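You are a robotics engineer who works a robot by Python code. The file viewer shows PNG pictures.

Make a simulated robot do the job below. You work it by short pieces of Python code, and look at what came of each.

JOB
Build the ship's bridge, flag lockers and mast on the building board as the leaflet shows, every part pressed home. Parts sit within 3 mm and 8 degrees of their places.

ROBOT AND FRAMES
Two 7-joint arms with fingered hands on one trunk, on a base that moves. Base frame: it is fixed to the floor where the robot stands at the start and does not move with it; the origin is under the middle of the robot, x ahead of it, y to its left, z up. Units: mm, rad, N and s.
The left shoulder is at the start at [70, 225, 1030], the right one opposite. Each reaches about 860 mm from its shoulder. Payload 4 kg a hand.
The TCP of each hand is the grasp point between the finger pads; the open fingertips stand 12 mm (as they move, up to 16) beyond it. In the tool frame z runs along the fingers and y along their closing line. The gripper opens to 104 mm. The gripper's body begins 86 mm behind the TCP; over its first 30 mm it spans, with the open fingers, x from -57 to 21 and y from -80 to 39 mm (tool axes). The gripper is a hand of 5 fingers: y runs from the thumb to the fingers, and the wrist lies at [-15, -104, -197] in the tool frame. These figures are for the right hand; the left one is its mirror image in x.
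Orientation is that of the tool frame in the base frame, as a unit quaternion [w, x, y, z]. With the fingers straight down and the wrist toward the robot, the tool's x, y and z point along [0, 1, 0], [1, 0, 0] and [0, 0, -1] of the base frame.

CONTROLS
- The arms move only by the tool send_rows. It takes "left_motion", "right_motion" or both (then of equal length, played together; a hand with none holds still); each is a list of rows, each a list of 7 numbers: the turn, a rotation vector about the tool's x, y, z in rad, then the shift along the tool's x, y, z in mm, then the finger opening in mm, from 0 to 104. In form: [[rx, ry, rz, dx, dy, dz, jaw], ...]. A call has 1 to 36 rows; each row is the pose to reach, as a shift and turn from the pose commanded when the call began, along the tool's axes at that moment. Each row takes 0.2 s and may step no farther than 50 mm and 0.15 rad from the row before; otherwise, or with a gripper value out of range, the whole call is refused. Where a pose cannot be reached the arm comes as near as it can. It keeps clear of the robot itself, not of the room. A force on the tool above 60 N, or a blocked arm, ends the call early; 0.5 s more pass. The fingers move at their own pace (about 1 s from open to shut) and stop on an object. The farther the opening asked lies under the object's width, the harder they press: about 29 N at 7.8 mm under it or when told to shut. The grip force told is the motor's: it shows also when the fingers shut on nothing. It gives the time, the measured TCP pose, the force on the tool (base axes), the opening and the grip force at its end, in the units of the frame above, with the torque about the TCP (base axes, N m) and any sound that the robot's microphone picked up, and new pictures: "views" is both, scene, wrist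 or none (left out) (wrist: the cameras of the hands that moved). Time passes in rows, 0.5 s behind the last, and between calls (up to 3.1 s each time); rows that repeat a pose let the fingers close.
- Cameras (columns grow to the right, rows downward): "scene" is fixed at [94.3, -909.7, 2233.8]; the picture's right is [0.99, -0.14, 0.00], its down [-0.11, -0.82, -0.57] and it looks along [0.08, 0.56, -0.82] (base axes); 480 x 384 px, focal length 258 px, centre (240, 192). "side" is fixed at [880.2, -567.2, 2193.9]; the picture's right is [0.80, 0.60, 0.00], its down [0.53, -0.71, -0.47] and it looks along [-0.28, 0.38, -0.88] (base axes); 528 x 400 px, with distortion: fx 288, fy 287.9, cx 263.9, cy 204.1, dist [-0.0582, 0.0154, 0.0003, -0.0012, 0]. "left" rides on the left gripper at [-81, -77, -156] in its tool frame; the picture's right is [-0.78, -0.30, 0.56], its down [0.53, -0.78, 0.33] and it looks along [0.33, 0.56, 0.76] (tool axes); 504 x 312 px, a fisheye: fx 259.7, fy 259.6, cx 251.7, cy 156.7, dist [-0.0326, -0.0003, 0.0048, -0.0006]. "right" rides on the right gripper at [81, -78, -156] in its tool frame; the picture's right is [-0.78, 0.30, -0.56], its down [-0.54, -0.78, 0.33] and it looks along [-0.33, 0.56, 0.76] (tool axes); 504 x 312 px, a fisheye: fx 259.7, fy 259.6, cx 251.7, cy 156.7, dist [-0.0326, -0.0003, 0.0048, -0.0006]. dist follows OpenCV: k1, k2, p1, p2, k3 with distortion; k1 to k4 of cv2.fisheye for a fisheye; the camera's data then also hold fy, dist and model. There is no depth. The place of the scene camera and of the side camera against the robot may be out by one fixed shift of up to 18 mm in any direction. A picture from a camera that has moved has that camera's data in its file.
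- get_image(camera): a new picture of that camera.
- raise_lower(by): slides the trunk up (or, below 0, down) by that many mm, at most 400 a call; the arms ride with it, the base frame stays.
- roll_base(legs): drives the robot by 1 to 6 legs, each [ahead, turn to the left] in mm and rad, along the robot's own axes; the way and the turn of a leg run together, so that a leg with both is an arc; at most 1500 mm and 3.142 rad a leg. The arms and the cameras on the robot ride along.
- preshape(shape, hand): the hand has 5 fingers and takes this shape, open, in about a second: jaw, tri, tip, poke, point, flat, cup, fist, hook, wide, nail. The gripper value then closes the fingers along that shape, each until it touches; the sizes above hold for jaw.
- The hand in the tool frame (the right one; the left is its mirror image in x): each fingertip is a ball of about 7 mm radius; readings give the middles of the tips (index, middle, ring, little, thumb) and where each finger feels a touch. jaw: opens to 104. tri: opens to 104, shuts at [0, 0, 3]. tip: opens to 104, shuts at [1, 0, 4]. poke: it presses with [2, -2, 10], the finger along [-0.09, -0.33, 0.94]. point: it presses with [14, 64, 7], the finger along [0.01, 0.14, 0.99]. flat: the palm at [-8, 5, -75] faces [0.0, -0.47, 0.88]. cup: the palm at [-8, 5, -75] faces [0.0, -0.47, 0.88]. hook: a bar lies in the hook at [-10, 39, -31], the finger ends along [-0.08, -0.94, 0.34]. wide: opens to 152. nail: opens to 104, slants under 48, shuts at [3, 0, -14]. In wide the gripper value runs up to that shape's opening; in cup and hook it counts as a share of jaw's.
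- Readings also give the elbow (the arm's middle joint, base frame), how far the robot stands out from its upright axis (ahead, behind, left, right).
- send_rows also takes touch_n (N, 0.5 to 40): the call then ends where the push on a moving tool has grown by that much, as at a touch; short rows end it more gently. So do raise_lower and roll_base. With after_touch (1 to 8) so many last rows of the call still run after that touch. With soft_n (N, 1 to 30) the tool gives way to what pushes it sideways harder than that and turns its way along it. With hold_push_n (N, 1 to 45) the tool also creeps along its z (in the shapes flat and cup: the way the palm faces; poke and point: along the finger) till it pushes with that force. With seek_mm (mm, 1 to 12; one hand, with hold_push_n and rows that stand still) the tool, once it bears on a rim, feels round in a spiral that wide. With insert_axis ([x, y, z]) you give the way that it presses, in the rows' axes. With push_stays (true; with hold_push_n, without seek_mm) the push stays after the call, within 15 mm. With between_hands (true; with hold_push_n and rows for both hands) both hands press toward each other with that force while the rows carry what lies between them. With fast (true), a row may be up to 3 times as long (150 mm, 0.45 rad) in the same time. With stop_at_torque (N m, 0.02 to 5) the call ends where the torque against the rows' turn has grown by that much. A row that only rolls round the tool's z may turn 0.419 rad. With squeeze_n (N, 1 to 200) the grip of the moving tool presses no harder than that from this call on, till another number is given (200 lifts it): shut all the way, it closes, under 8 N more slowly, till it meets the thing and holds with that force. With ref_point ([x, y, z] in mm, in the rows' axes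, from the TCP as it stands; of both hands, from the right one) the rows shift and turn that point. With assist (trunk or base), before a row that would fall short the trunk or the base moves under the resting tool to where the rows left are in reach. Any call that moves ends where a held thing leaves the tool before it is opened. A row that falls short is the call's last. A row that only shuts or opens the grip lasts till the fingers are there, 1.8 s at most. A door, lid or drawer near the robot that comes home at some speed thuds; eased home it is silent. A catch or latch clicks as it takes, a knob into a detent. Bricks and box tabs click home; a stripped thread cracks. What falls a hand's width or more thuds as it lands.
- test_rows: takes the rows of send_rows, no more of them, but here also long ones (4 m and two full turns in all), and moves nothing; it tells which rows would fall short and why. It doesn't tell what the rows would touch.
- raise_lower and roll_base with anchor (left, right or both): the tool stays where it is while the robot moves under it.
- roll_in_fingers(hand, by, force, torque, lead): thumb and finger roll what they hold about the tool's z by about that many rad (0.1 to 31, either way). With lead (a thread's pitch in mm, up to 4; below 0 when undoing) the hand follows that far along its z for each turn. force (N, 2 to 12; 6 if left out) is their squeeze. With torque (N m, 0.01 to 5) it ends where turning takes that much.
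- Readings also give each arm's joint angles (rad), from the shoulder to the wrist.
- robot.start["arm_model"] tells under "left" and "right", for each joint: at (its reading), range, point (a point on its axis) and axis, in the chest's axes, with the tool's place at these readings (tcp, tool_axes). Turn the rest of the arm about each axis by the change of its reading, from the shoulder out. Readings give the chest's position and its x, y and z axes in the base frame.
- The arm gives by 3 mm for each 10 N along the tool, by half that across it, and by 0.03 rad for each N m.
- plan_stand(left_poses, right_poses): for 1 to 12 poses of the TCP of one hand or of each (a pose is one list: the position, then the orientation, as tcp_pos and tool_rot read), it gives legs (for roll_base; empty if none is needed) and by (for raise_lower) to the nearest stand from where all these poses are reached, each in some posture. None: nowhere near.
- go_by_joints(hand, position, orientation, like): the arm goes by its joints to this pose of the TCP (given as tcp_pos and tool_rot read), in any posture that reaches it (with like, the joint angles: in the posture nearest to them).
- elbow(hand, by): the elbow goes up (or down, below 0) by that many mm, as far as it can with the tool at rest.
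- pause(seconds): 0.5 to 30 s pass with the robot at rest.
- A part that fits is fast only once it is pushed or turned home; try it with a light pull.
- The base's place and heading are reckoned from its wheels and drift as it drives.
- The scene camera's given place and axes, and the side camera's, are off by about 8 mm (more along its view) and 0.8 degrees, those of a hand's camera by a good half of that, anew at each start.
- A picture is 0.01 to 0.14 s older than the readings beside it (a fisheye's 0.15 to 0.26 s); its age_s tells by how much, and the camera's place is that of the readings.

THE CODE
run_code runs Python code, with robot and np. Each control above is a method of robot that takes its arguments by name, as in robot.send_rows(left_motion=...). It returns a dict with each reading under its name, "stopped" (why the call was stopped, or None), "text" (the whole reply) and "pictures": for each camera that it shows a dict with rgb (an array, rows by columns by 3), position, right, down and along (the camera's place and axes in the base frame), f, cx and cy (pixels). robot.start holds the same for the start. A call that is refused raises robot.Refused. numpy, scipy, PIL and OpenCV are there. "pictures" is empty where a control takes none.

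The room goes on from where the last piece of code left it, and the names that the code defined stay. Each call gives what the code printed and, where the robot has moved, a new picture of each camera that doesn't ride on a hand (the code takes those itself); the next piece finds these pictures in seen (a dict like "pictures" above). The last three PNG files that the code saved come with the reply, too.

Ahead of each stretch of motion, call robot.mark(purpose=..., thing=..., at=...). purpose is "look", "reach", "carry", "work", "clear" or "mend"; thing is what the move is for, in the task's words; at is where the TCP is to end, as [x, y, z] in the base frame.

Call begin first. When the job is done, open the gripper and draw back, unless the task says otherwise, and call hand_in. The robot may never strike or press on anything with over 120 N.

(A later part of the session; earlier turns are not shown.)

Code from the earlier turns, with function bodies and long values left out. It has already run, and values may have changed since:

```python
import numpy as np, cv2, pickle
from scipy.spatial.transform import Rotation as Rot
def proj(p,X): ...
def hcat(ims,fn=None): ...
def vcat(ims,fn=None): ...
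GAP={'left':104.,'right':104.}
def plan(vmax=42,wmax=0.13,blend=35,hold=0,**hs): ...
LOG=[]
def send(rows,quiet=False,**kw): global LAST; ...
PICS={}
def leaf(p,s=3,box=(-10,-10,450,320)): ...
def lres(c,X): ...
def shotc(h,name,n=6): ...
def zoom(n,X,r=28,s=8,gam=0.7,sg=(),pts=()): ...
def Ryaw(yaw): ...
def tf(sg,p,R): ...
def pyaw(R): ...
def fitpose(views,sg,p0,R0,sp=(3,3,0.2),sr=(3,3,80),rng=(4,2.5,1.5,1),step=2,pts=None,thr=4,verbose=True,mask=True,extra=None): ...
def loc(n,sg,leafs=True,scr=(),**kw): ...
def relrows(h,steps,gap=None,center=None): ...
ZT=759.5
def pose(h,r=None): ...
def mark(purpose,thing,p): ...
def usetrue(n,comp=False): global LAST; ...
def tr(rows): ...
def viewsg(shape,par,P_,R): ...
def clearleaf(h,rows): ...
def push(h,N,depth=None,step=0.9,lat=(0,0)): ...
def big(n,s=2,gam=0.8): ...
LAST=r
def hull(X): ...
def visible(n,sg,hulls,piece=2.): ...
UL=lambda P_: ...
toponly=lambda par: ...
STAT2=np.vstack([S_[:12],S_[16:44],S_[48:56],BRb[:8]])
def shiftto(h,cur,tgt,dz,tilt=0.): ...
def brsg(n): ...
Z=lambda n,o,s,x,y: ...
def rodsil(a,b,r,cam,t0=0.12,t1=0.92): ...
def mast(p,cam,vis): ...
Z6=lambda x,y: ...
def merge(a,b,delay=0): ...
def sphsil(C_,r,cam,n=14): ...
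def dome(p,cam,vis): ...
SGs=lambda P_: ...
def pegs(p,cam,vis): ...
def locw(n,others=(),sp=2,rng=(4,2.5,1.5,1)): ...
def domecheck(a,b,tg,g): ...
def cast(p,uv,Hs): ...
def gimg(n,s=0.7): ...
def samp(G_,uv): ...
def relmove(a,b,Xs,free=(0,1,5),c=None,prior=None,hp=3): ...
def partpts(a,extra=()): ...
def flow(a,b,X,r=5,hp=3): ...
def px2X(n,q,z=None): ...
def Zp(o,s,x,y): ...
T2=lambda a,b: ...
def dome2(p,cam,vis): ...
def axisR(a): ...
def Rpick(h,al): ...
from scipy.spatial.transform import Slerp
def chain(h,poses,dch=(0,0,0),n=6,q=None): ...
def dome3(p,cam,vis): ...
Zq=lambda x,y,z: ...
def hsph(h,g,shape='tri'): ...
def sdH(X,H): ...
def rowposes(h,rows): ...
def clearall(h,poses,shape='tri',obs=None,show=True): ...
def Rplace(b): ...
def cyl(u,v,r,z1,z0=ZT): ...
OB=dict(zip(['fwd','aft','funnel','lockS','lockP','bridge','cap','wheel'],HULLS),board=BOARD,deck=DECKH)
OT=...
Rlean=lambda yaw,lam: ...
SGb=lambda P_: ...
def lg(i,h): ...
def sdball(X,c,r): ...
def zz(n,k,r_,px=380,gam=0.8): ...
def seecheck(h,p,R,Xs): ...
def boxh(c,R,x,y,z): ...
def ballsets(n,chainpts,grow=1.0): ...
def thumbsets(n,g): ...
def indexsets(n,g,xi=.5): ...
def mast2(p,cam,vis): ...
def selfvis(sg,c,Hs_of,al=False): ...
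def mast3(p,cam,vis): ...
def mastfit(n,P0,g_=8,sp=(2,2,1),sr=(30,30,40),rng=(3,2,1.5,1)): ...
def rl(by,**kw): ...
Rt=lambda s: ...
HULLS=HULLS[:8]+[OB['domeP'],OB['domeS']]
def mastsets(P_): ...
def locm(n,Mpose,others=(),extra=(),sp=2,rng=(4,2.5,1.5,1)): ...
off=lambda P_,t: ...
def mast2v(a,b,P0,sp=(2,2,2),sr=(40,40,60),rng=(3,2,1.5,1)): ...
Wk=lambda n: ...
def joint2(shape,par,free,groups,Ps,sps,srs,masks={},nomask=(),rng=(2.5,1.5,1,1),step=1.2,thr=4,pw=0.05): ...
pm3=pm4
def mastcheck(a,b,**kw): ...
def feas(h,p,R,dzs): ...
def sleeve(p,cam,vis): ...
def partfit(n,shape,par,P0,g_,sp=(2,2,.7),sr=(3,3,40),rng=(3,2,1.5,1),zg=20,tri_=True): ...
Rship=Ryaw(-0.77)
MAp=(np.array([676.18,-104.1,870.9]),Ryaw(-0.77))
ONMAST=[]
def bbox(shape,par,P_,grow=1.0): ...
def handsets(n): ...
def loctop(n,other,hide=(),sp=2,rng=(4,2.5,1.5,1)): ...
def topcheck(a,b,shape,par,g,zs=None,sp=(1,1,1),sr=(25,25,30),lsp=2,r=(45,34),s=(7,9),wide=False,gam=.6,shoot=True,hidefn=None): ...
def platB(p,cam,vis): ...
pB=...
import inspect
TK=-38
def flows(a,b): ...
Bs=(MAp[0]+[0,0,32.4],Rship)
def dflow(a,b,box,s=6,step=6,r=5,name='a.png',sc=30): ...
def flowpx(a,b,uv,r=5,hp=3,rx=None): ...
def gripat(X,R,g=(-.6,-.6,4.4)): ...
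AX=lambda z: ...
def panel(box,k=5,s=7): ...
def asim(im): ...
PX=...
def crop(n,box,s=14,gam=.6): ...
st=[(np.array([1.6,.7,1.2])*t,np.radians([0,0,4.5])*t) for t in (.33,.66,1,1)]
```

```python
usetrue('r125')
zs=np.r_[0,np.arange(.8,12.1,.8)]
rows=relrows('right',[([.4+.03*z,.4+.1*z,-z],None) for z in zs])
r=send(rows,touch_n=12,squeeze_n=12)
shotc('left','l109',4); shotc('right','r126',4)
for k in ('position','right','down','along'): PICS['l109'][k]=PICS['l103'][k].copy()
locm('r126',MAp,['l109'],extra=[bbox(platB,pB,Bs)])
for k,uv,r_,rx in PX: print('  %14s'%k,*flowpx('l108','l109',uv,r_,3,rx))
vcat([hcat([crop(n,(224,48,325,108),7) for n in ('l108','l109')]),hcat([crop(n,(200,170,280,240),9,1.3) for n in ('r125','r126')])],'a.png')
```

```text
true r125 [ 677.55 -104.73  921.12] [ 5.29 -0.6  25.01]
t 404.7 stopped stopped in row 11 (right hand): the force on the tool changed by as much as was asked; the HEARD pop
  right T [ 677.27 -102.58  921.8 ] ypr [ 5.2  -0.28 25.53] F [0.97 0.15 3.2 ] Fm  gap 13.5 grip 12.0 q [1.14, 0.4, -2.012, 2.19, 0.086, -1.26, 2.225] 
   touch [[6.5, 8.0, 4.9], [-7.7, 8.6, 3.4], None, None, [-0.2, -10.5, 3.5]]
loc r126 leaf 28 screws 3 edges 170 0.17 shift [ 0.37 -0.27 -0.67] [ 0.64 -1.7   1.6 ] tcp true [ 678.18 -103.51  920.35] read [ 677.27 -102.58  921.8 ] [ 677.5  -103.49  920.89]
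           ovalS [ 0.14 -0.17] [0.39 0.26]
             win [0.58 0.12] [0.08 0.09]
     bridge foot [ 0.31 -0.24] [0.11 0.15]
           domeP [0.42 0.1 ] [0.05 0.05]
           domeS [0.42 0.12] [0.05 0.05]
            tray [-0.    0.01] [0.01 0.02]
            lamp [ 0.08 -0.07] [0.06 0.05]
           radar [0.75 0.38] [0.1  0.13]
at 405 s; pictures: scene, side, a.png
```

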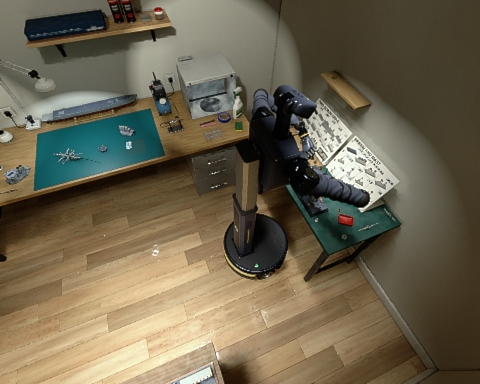

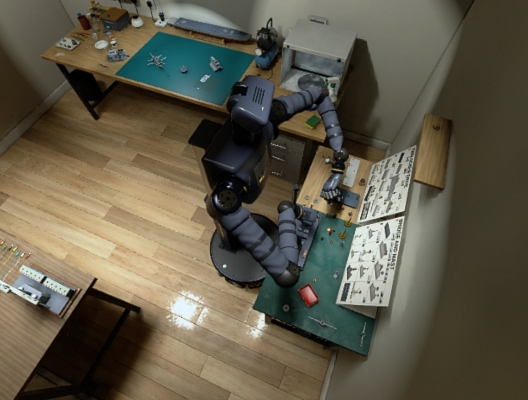

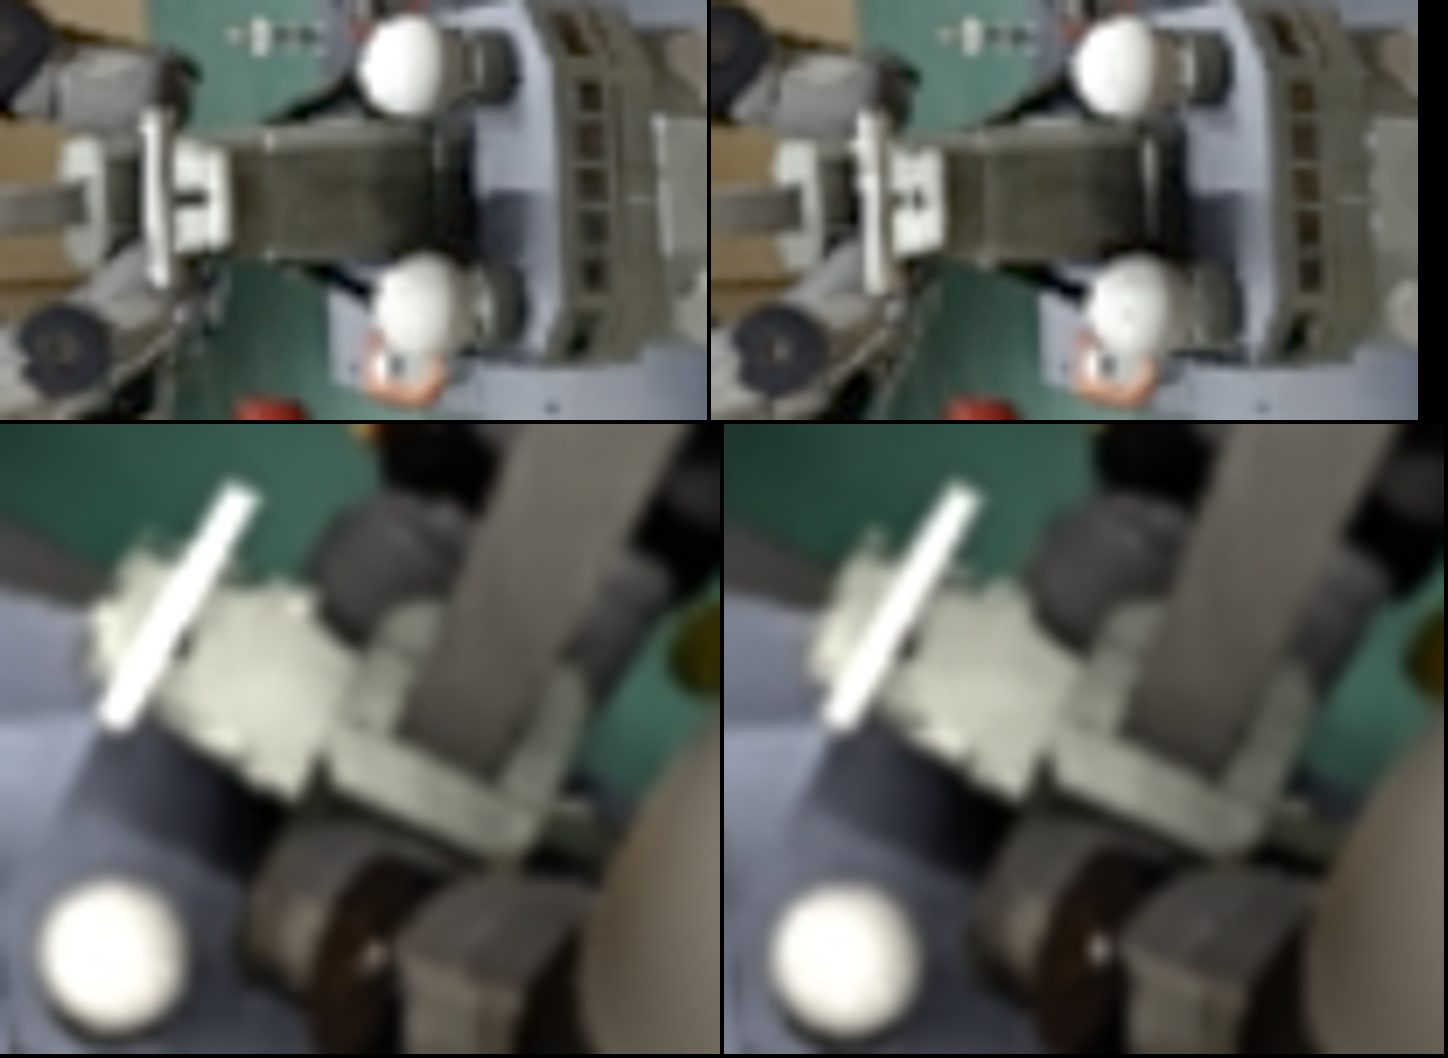

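```python
print([l for l in LOG[-1].split('\n') if 'heard' in l])
dflow('l108','l109',(230,20,380,130),s=9,step=4,sc=40)
print({k:v for k,v in LAST.items() if 'heard' in k or 'sound' in k})
for i in list(range(96,118)): lg(i,'left')
```

```text
['heard: pop']
{'heard': 'pop'}
96 209.5 [ 666.2 -251.4  877.9] [-179.   16.    1.] F [-0.1  1.3 -0.1] gap 12.9 12.1 
97 211.1 [ 673.9 -251.   881.4] [-179.   -4.   -1.] F [-0.2  0.8 -0.2] gap 9.6 13.0 
98 213.1 [ 673.7 -249.7  875. ] [-179.   -6.   -2.] F [-0.5 -0.6  0.3] gap 9.7 13.5 snap
99 213.9 [ 673.3 -248.   878. ] [-179.   -6.   -2.] F [ 0.5 -0.1 -0.4] gap 9.7 13.4 pop
100 217.3 [ 673.8 -246.3  846.8] [179.   0.   0.] F [-1.  -0.7  0.7] gap 45.5 0.1 
101 218.9 [ 672.8 -246.2  844.7] [179.   0.   0.] F [-0.2  0.1  0.6] gap 25.4 17.8 
102 220.2 [ 674.3 -244.7  853.7] [179.   0.   0.] F [-0.8 -0.8 -0.3] gap 24.7 18.0 
103 221.8 [ 673.2 -246.   850.6] [179.  -0.   1.] F [ 0.5 -0.4  0.3] gap 24.7 17.4 
104 224.1 [ 672.9 -246.4  844.7] [179.  -0.   1.] F [-1.4 -3.7  1.4] gap 23.9 18.0 snap
105 225.0 [ 673.  -246.3  844.9] [179.  -0.   1.] F [-1.5 -3.  -1.4] gap 23.8 18.0 
106 230.0 [688.3 282.2 816.2] [-151.   -0.    0.] F [ 0.5  0.5 -1.2] gap 70.6 0.2 
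107 233.1 [690.6 275.5 773.5] [-151.    0.    0.] F [ 0.5 -0.9  0.2] gap 48.9 18.0 
108 236.4 [679.3 -99.2 879.1] [-91.   0.   0.] F [ 0.3 -1.3 -0.6] gap 48.6 18.0 
109 237.5 [679.4 -98.9 868.6] [-91.   0.   0.] F [-1.   0.6 -0.3] gap 48.6 18.6 
110 239.1 [679.5 -99.3 867.4] [-91.   0.   0.] F [0.1 0.2 1. ] gap 48.5 17.9 snap
111 240.0 [680.4 -98.8 867. ] [-91.   0.   0.] F [-1.6 -1.   0. ] gap 48.5 17.9 pop
112 241.5 [680.3 -97.6 874. ] [-91.   0.   0.] F [ 0.2  0.7 -0.2] gap 48.4 18.4 
113 243.5 [680.1 -98.6 867.3] [-91.   0.   0.] F [-0.4  0.9  1.4] gap 48.0 18.0 
114 248.6 [676.1 -99.  840.7] [-0. -0.  0.] F [0.2 0.9 7.1] gap 66.5 0.1 
115 249.7 [677.5 -98.6 841.9] [-0.  0. 11.] F [ 0.3 -0.6  0.1] gap 63.3 0.1 
116 251.0 [677.2 -98.4 841.7] [-0.  0. 11.] F [-0.3  0.5  0.6] gap 46.6 16.0 
117 252.2 [678.9 -98.2 840.3] [-0.  0. 11.] F [-0.3  0.5  0.8] gap 45.3 16.8 snap
at 405 s; pictures: a.png
```

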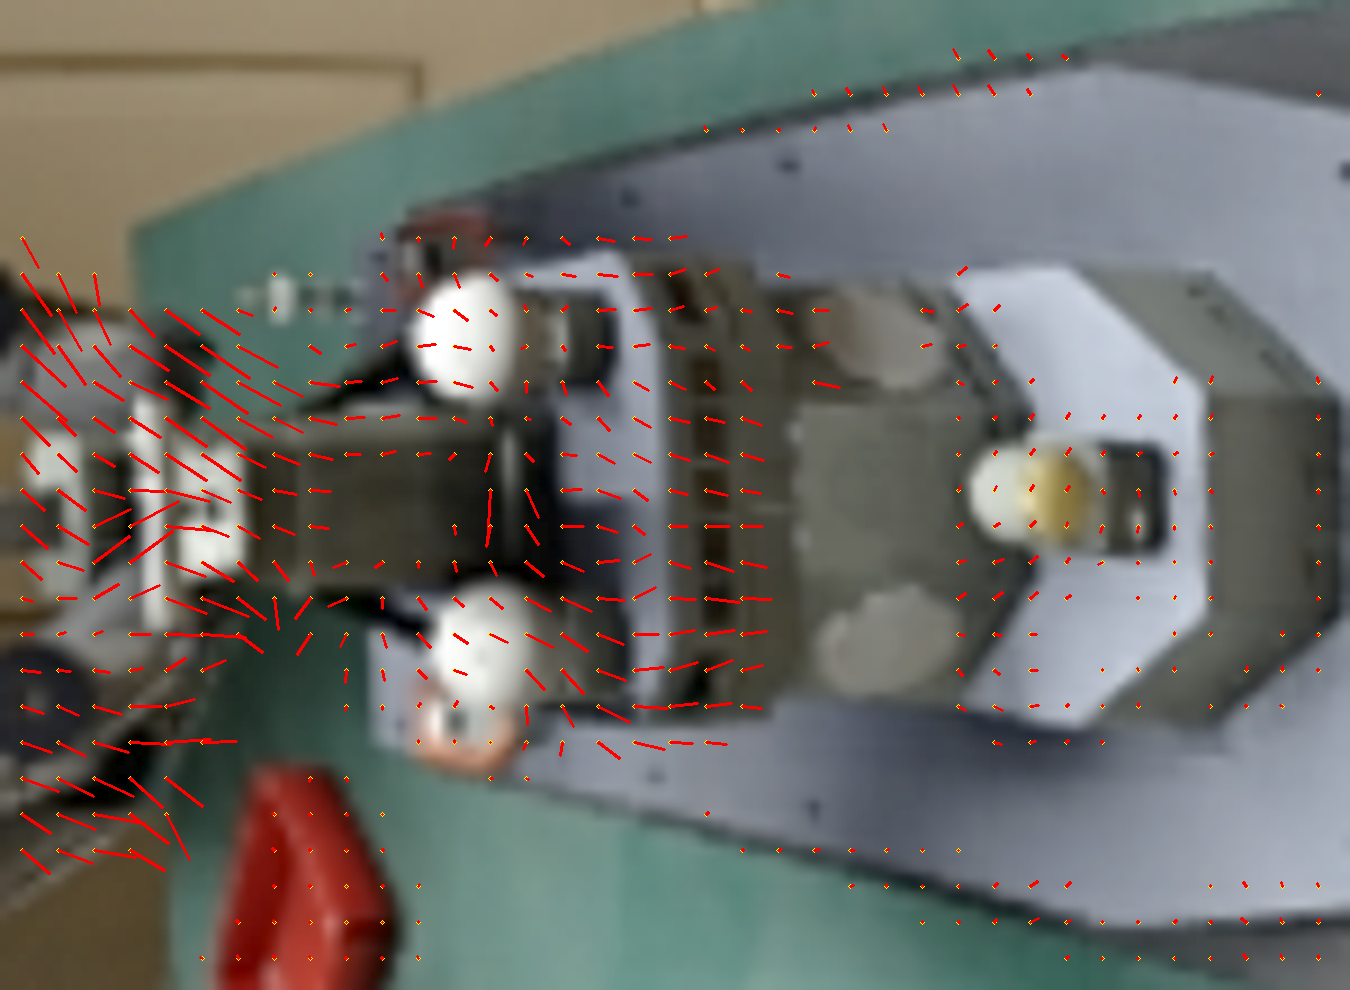

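```python
Bs=(MAp[0]+[0,0,32.4],Rship)
def platsets(P_,L=37,w=10,zt=26): return [np.array([P_[0]+P_[1]@[a,b,c] for a in(-10,10) for b in(-10,10) for c in(0,zt)]),np.array([P_[0]+P_[1]@[a,b,c] for a in(8,L) for b in(-w,w) for c in(8,23)])]
ONMAST[:]=platsets(Bs,w=12); OB['sleeveB']=hull(ONMAST[0]); OB['platB']=hull(ONMAST[1])
print('TK',TK)
RY_=Rlean(88.5,8); print(RY_)
for nm,p_ in (('hover yard',[897,-538,830]),('yard',[897,-538,783]),('over post',[676,-104,1060]),('seat',[676,-104,953])):
    print('%10s'%nm,feas('right',np.array(p_,float),RY_,(38,0,-30,-60,-90)))
print(np.round(LAST['right_joint angles'],2))
c=[(n,round(float(lres(p,np.array([897,-538,775.]))),2)) for n,p in PICS.items() if 'hand' in p and (np.array([897,-538,775.])-p['position'])@p['along']>0 and 10<proj(p,np.array([897,-538,775.]))[0]<494 and 10<proj(p,np.array([897,-538,775.]))[1]<302]
print(sorted(c,key=lambda x:-x[1])[:10])
```

```text
TK -38
[[-0.99  0.03  0.14]
 [ 0.03  1.   -0.  ]
 [-0.14  0.   -0.99]]
hover yard  4:0.41  4:0.67  4:0.80  6:0.89  6:0.86
      yard     x    4:0.31  4:0.58  4:0.73  4:0.84
 over post  4:0.31  4:0.28  4:0.26  4:0.26  4:0.27
      seat  4:0.47  4:0.40  4:0.35  4:0.32  4:0.29
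[ 1.14  0.4  -2.01  2.19  0.09 -1.26  2.22]
[('r109', 1.22), ('r110', 1.21), ('r108', 1.03), ('r23', 0.91), ('r22', 0.8), ('r41', 0.67), ('r42', 0.67), ('r43', 0.67), ('r44', 0.67), ('r45', 0.67)]
at 405 s; pictures: none, as the robot has not moved
```

```python
vcat([hcat([zoom(m,np.array([897,-538,775.]),75,5,.8) for m in ns]) for ns in (('r109','r108'),('r23','r22'))],'a.png')
for n in ('r109','r108','r23','r22'): print(n,np.round(PICS[n]['position']))
ims=[asim(leaf(PICS[n],12,bx)) for n,bx in (('r17',(320,225,108,60)),('r16',(325,165,75,48)))]
vcat(ims,'b.png')
```

```text
r109 [ 837. -565.  932.]
r108 [ 834. -565.  960.]
r23 [ 696. -607.  938.]
r22 [ 694. -604.  983.]
at 405 s; pictures: a.png, b.png
```

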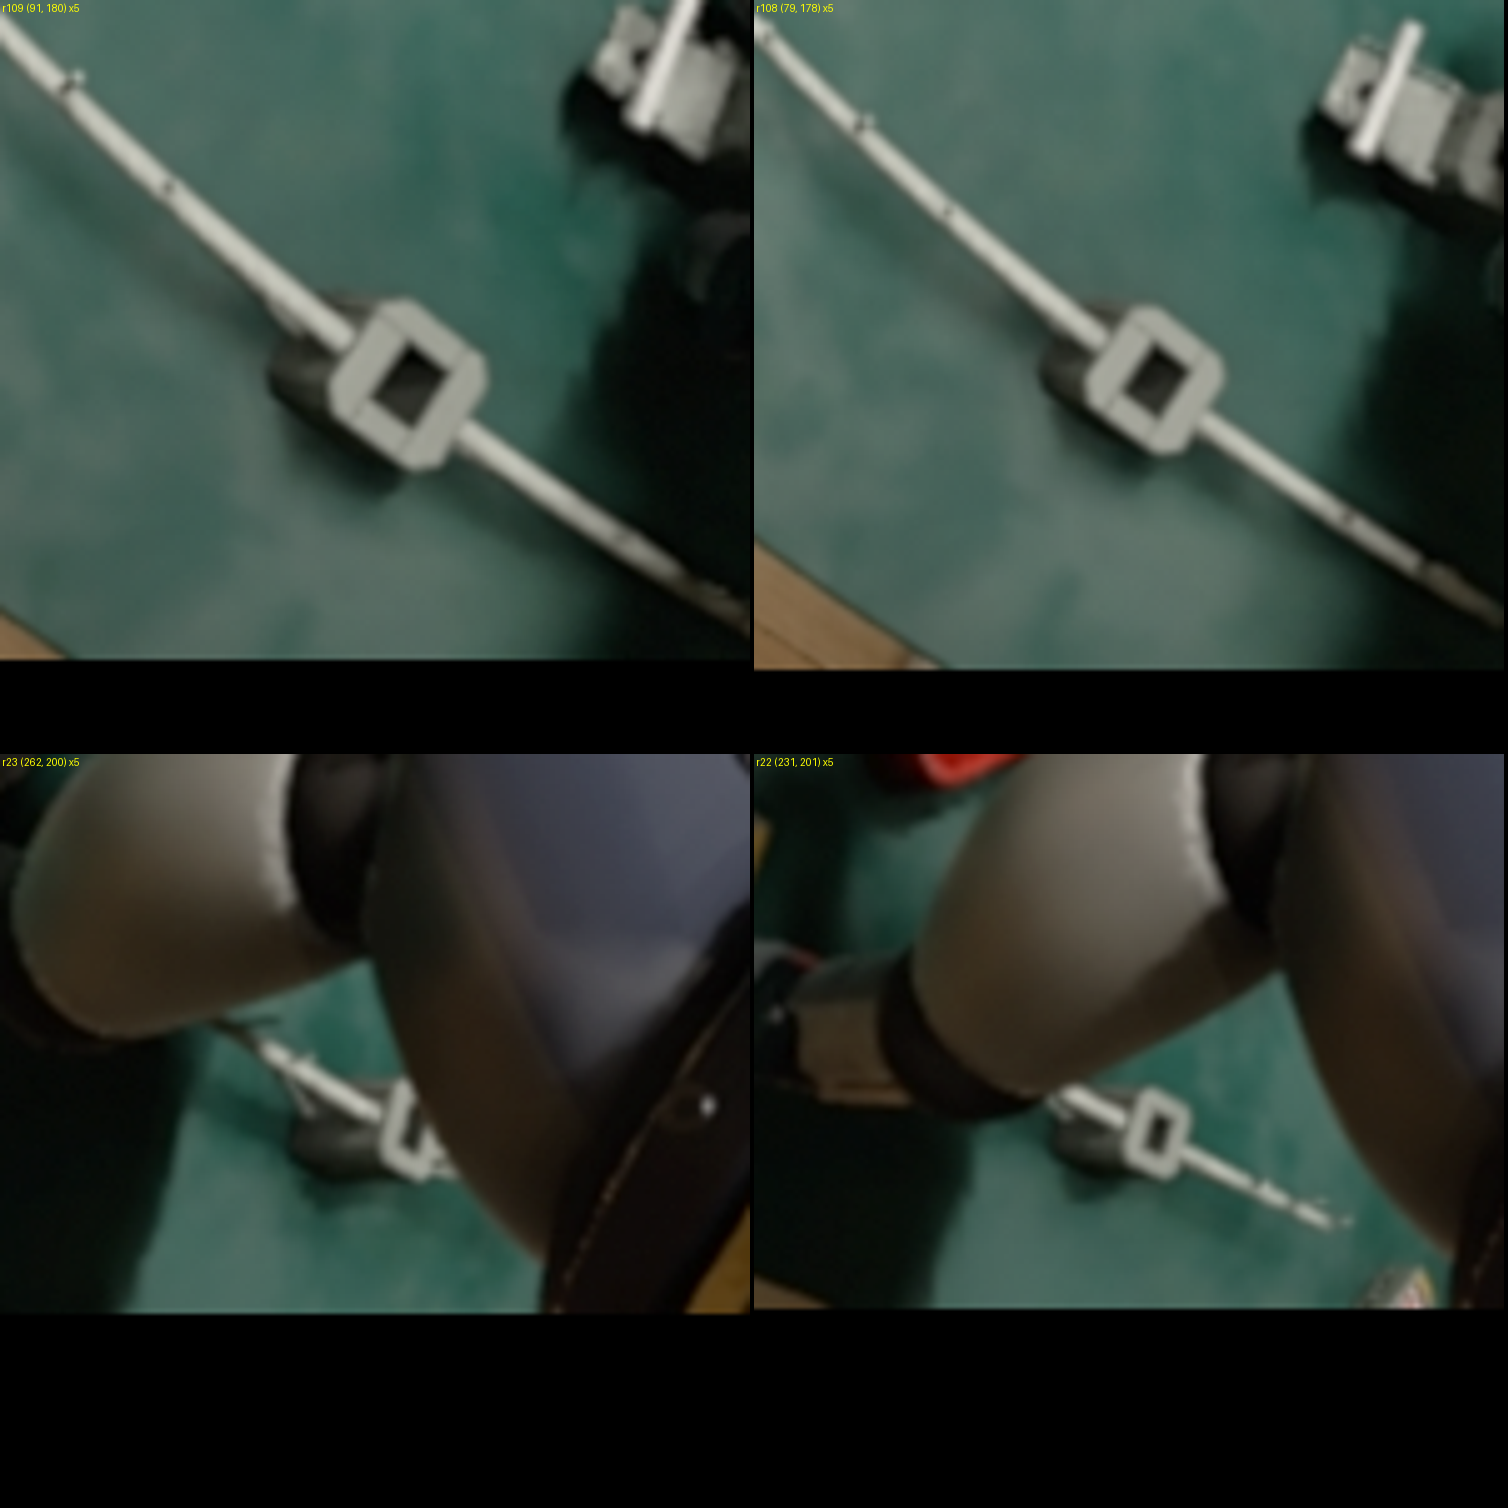

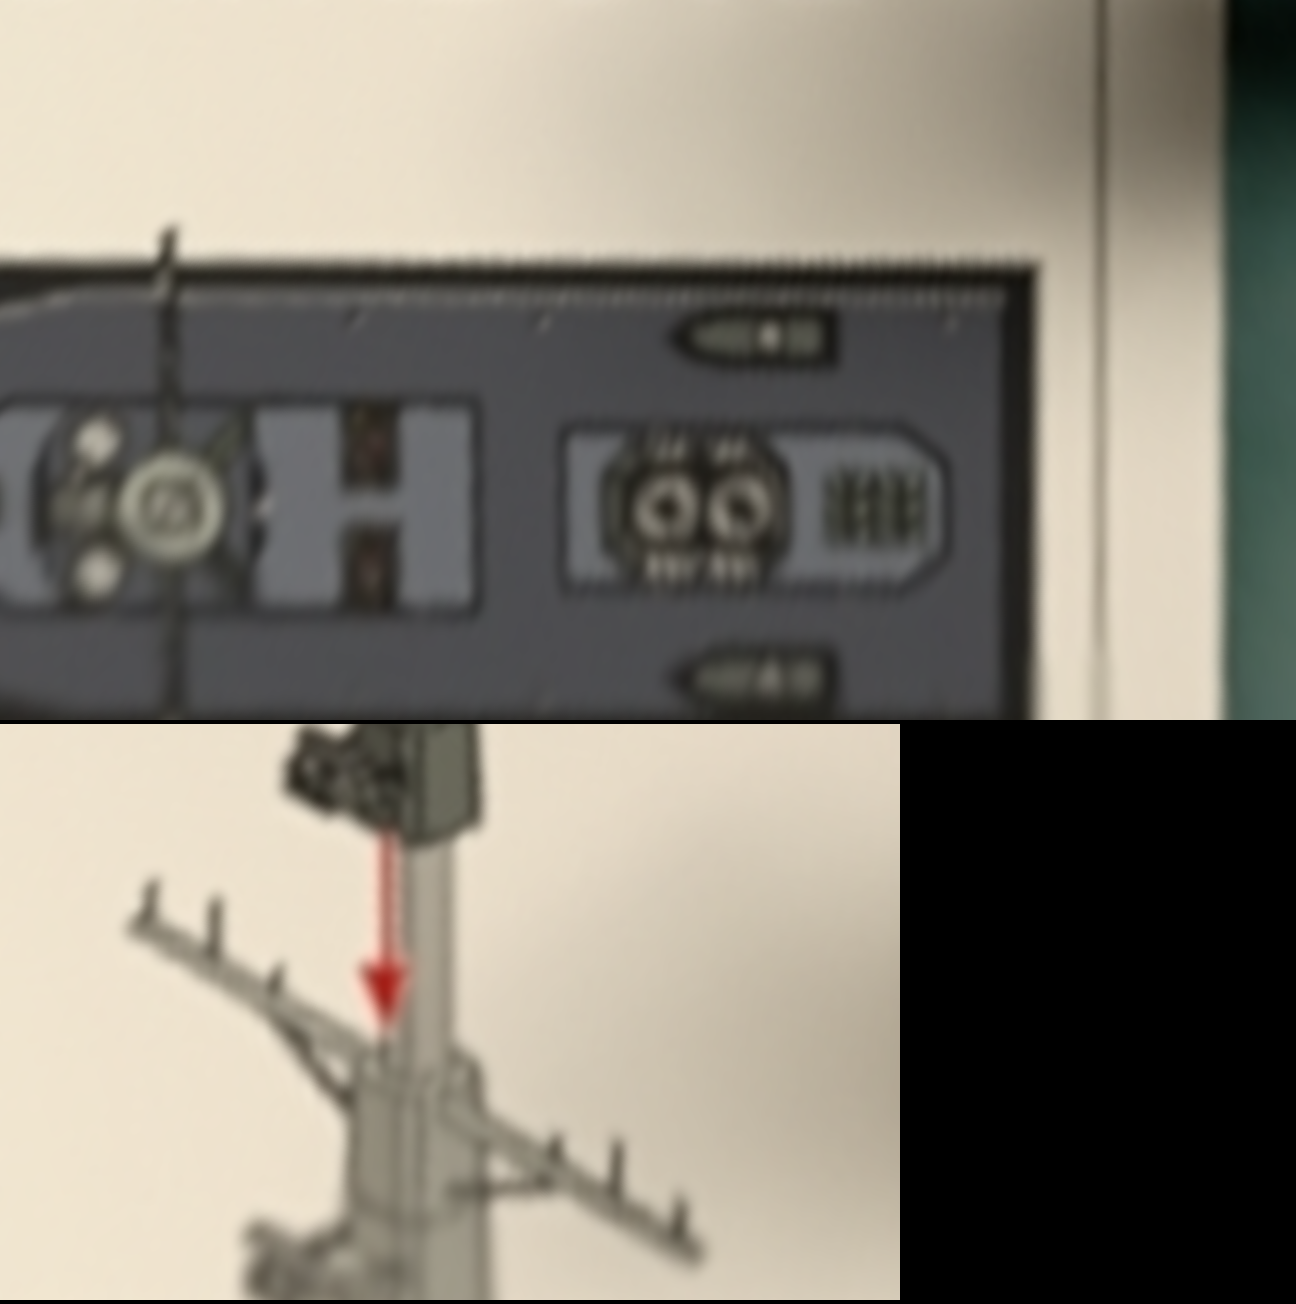

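```python
def yard(p,cam,vis):
    v0,c=(None,np.array([100,100,300.]) if cam is None else cam) if vis is None else vis
    sg,v0=sleeve(p,cam,v0); H=p[0]; low=c[2]<0.3*np.hypot(c[0],c[1]) and cam is not None or (vis is not None and c[2]<0.3*np.hypot(c[0],c[1]))
    sg=[np.array(s) for s in sg]
    if low: sg=[s for s in sg if s[:,2].max()<.1]+[np.array([s[s[:,2].argmin()],s[s[:,2].argmin()]*.7+s[s[:,2].argmax()]*.3]) for s in sg if np.ptp(s[:,2])>5]
    zr,r0,r1,L=p[8:12]
    for s in(-1,1):
        for a,b in ((16,.5*L),(.5*L,L-3)):
            rr=r0+(r1-r0)*(a+b)/2/L; sg+=rodsil((0,s*a,zr),(0,s*b,zr),rr,c,t0=0,t1=1)
    return sg,(v0,c)
pY=np.array([24,17.7,17.6,2.6,18.8,18.8,9.6,7.8,20,2.0,1.6,76.])
Y0=(np.array([897,-538,ZT]),Ryaw(-1.5))
pY,(Y0,)=joint2(yard,pY,[0,1,2,3,6,7,8,9,10],[['r108','r109','r22']],[Y0],[(3,3,.05)],[(1,1,60)],rng=(4,2.5,1.5,1),step=1.)
print(Y0[0],pyaw(Y0[1]) if False else np.degrees(Rot.from_matrix(Y0[1]@Ryaw(0).T).as_rotvec()))
vcat([hcat([zoom(m,np.array([897,-538,775.]),50,7,.8,sg=tf(viewsg(yard,pY,*Y0)(m),*Y0)) for m in ('r109','r22')])],'a.png')
```

```text
par [23.46 17.91 17.6   2.38 18.8  18.8   9.18  7.   20.79  1.78  1.38 76.  ] [(463, 0.28), (533, 0.21), (198, 0.28)]
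[ 898.42 -537.56  758.86] [-0.3  -0.02 -1.76]
at 405 s; pictures: a.png
```

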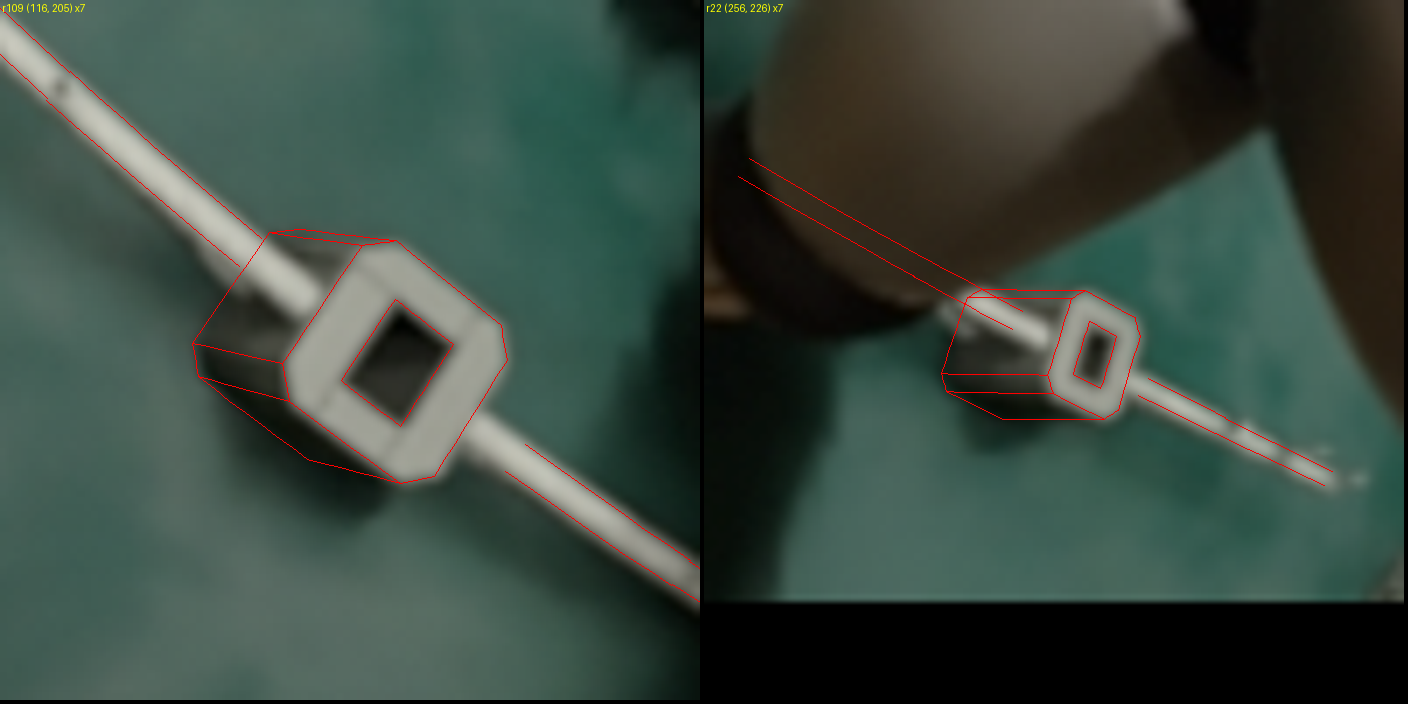

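```python
usetrue('r126')
p0,R0=pose('right'); RY_=Rlean(88.3+4,8)
XY=Y0[0]*[1,1,0]+[0,0,ZT+18.5]; pYg=gripat(XY,RY_,(-.3,-1.1,4.4)); print(pYg)
Rm=Slerp([0,1],Rot.from_matrix([R0,RY_]))
GAP['right']=32
rows=plan(vmax=42,wmax=.13,blend=25,hold=2,right=[(p0+[0,-42,18],R0,34),(np.array([735,-290,965.]),Rm(.45).as_matrix(),36),(np.array([870,-500,880.]),RY_,36),(pYg+[0,0,42],RY_,36)])
GAP['right']=0
print(len(rows['right_motion'])); clearall('right',rowposes('right',rows),'tri',obs=OB|OT); print(clearleaf('right',rows['right_motion'])); print(tr(rows))
```

```text
true r126 [ 678.18 -103.51  920.35] [ 5.29 -0.4  25.45]
[ 897.46 -536.5   782.32]
18
[ 678. -126.  930.] [-0.03  0.43 -0.9 ] 33 (4, 'sleeveB', [0, -26, 3])
[ 683. -157.  940.] [-0.04  0.41 -0.91] 34 (21, 'sleeveB', [9, 24, 4])
[ 693. -183.  945.] [-0.05  0.37 -0.93] 35 (44, 'collar', [9, 24, 4])
[ 704. -210.  950.] [-0.06  0.33 -0.94] 35 (66, 'cap', [0, -26, 3])
[ 714. -237.  955.] [-0.06  0.29 -0.95] 35 (71, 'cap', [0, -27, 3])
[ 725. -263.  960.] [-0.05  0.25 -0.97] 36 (75, 'cap', [0, -27, 3])
[ 736. -290.  964.] [-0.04  0.21 -0.98] 36 (91, 'cap', [0, -27, 3])
[ 755. -322.  952.] [-0.03  0.17 -0.98] 36 (90, 'funnel', [0, -27, 3])
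[ 776. -354.  939.] [-0.01  0.14 -0.99] 36 (109, 'funnel', [10, 35, -10])
[ 796. -385.  926.] [ 0.02  0.1  -0.99] 36 (107, 'aft', [9, 28, -1])
[ 817. -417.  914.] [ 0.05  0.07 -1.  ] 36 (106, 'deck', [0, -27, 3])
[ 837. -449.  901.] [ 0.08  0.04 -1.  ] 36 (97, 'deck', [9, 25, 4])
[ 858. -481.  888.] [ 0.12  0.02 -0.99] 36 (89, 'tray', [0, -27, 3])
[ 877. -509.  866.] [ 0.14  0.01 -0.99] 36 (67, 'tray', [9, 25, 4])
[ 890. -527.  839.] [ 0.14  0.01 -0.99] 36 (41, 'tray', [9, 25, 4])
[ 897. -536.  824.] [ 0.14  0.01 -0.99] 36 (43, 'tray', [10, 35, -10])
[ 897. -536.  824.] [ 0.14  0.01 -0.99] 36 (43, 'tray', [10, 35, -10])
[ 897. -536.  824.] [ 0.14  0.01 -0.99] 36 (43, 'tray', [10, 35, -10])
camera, hand to leaflet [287.47  51.5 ]
None
18 rows; every row is in reach
True
at 405 s; pictures: scene, side
```

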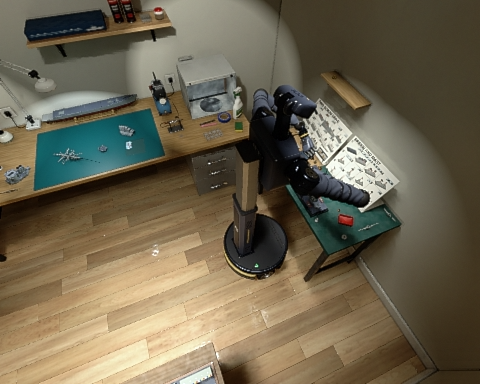

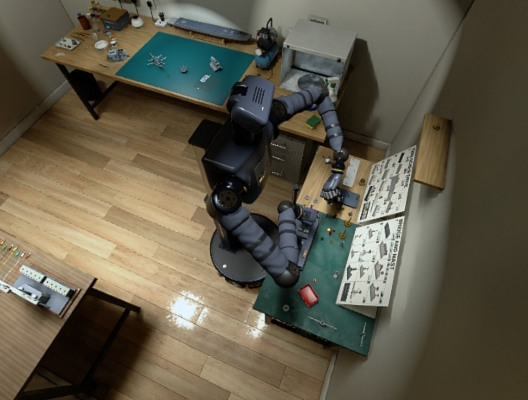

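```python
mark('clear','larger radar platform',p0+[0,-42,18])
r=send({'right_motion':[[0,0,0,0,0,0,36]]*2},squeeze_n=6)
p0,R0=pose('right')
rows=plan(vmax=42,wmax=.13,blend=25,hold=2,right=[(p0+[0,-42,18],R0,36),(np.array([735,-290,965.]),Rm(.45).as_matrix(),36),(np.array([870,-500,880.]),RY_,36),(pYg+[0,0,42],RY_,36)])
w=rows['right_motion']; w.insert(0,[x*.35 for x in w[0][:6]]+[36])
mark('reach','long yard',pYg+[0,0,42])
r=send(rows)
shotc('right','r127',4); shotc('left','l110',4)
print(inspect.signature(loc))
loc('r127',visible('r127',STAT2,HULLS),True,sp=2,rng=(4,2.5,1.5,1))
Y1=fitpose(['r127'],viewsg(yard,pY,*Y0),*Y0,sp=(3,3,.05),sr=(1,1,40),rng=(5,3,2,1),step=1.)
vcat([hcat([big('r127',1.5),zoom('r127',Y0[0]+[0,0,15],45,6,.8,sg=tf(viewsg(yard,pY,*Y1)('r127'),*Y1))]),crop('l110',(200,20,400,140),6)],'a.png')
```

```text
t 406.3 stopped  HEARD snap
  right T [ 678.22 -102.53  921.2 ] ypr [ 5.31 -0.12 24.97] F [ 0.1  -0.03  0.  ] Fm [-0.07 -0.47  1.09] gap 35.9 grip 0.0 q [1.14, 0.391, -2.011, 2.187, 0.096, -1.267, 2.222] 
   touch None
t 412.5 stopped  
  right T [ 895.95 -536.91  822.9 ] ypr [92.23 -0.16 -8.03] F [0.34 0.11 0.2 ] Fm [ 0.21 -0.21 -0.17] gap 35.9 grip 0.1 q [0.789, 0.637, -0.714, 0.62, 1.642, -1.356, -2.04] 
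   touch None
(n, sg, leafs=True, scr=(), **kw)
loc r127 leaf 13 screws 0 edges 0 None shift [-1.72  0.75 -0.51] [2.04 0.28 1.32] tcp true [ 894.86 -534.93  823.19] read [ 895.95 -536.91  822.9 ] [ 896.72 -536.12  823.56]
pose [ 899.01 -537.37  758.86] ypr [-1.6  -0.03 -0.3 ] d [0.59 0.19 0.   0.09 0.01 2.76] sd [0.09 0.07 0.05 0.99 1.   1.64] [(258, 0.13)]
at 412 s; pictures: scene, side, a.png
```

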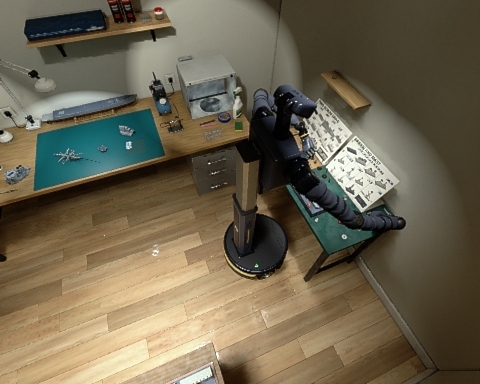

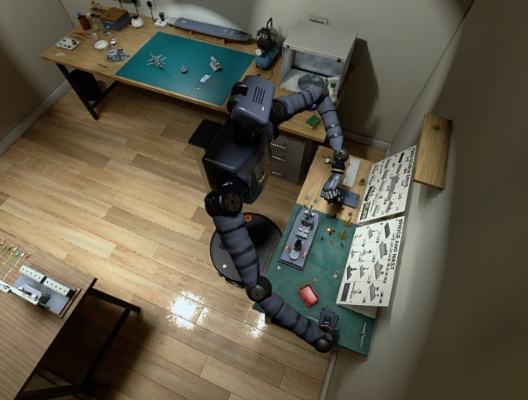

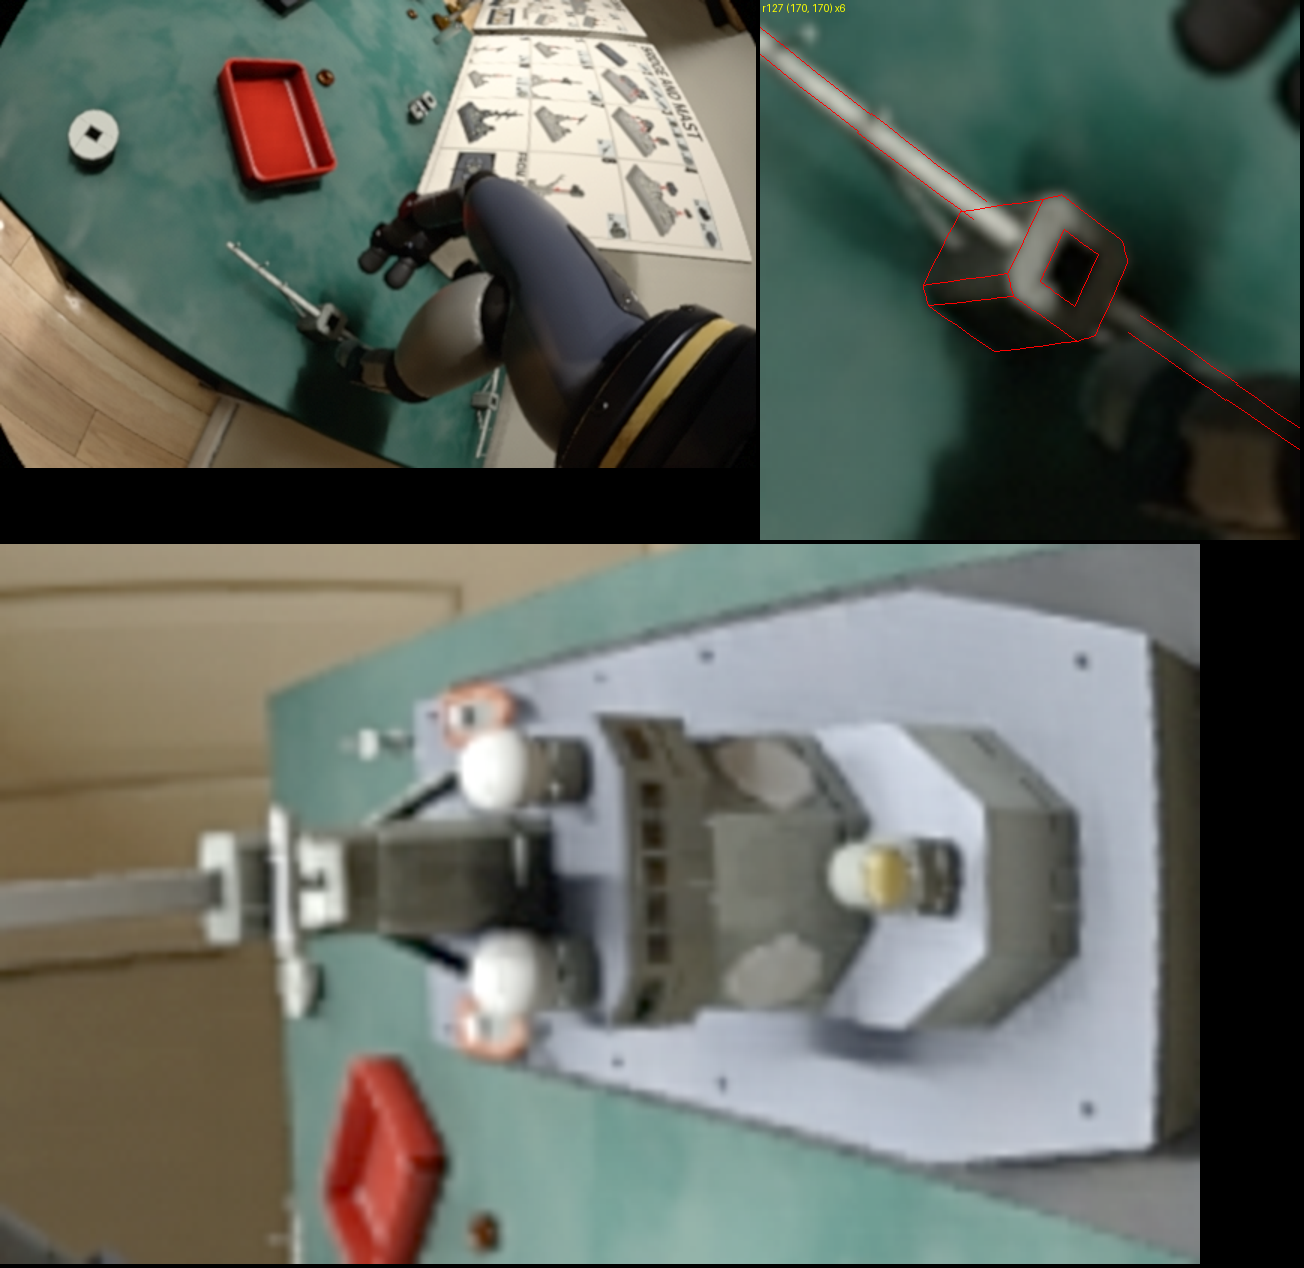

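```python
for k,uv,r_,rx in PX: print('  %14s'%k,*flowpx('l109','l110',uv,r_,3,rx),'   ',*flowpx('l102','l110',uv,r_,3,rx))
vcat([hcat([crop(n,(228,58,276,98)) for n in ns]) for ns in (('l102','l104'),('l108','l109'),('l110','l101'))],'b.png')
for i in range(len(LOG)-12,len(LOG)): 
    lg(i,'right'); print('    ',[l for l in LOG[i].split('\n') if 'right_moment' in l or 'right_mean' in l])
```

```text
ovalS [ 0.79 -0.28] [0.35 0.25]     [ 0.56 -0.22] [0.3  0.23]
             win [0.15 0.07] [0.06 0.08]     [0.09 0.51] [0.06 0.08]
     bridge foot [0.29 0.25] [0.07 0.1 ]     [0.04 0.19] [0.08 0.1 ]
           domeP [ 0.39 -0.58] [0.21 0.23]     [ 0.32 -0.45] [0.19 0.2 ]
           domeS [ 0.21 -0.04] [0.1  0.09]     [ 0.04 -0.23] [0.09 0.08]
            tray [-0.03  0.1 ] [0.08 0.15]     [-0.17 -0.02] [0.07 0.13]
            lamp [0.35 0.29] [0.08 0.06]     [0.03 0.24] [0.07 0.06]
           radar [ 0.05 -0.49] [0.08 0.11]     [-0.04 -0.93] [0.07 0.09]
166 387.0 [ 676.1 -103.9  952.1] [ 6. -0. -8.] F [ 0.7 -0.4 -0.9] gap 32.5 0.0 
     ['right_mean force: [-0.03, 0.15, 0.18]', 'right_moment: [-0.02, 0.01, 0.03]']
167 389.6 [ 675.8 -105.7  924.4] [ 0.  0. 25.] F [ 0.3 -0.3  0.2] gap 31.3 0.0 
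     ['right_mean force: [-0.13, 0.27, -0.19]', 'right_moment: [0.0, 0.01, 0.04]']
168 391.3 [ 676.  -105.7  924.8] [ 0.  0. 25.] F [ 0.1 -0.   0.7] gap 13.9 4.0 
     ['right_mean force: [0.22, -0.19, 0.57]', 'right_moment: [-0.03, -0.01, -0.01]']
169 393.6 [ 676.5 -104.8  923.4] [ 1. -0. 25.] F [1.7 0.5 1.6] gap 13.9 6.1 
     ['right_moment: [0.05, -0.01, 0.0]']
170 395.5 [ 676.8 -104.9  923.4] [ 1. -0. 25.] F [ 0.4 -0.3  2.4] gap 12.9 5.4 
     ['right_moment: [0.04, 0.0, 0.01]']
171 396.7 [ 677.6 -104.8  925.8] [ 1. -0. 25.] F [-0.   0.2  0.1] gap 13.4 4.1 
     ['right_moment: [-0.05, 0.02, 0.01]']
172 397.6 [ 674.3 -106.   925.9] [ 1. -0. 25.] F [ 0.1 -0.5 -0.1] gap 13.3 3.9 
     ['right_moment: [0.02, -0.01, -0.06]']
173 398.9 [ 675.  -105.   927.3] [ 5. -0. 25.] F [ 0.7 -1.   0.7] gap 14.0 4.5 
     ['right_moment: [0.01, 0.01, -0.02]']
174 402.1 [ 676.4 -105.5  923.8] [ 5. -0. 25.] F [1.2 1.1 1.4] gap 14.3 6.1 
     ['right_moment: [0.02, -0.01, -0.01]']
175 404.7 [ 676.6 -102.6  921.8] [ 5. -0. 26.] F [1.  0.2 3.2] gap 13.5 12.0 pop
     ['right_moment: [-0.03, -0.02, 0.02]']
176 406.3 [ 677.5 -102.5  921.2] [ 5. -0. 25.] F [ 0.1 -0.   0. ] gap 35.9 0.0 snap
     ['right_mean force: [0.06, -0.47, 1.09]', 'right_moment: [0.01, -0.05, -0.01]']
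177 412.5 [ 895.2 -536.9  822.9] [92. -0. -8.] F [0.3 0.1 0.2] gap 35.9 0.1 
     ['right_mean force: [0.26, -0.15, -0.17]', 'right_moment: [-0.03, 0.03, -0.01]']
at 412 s; pictures: b.png
```

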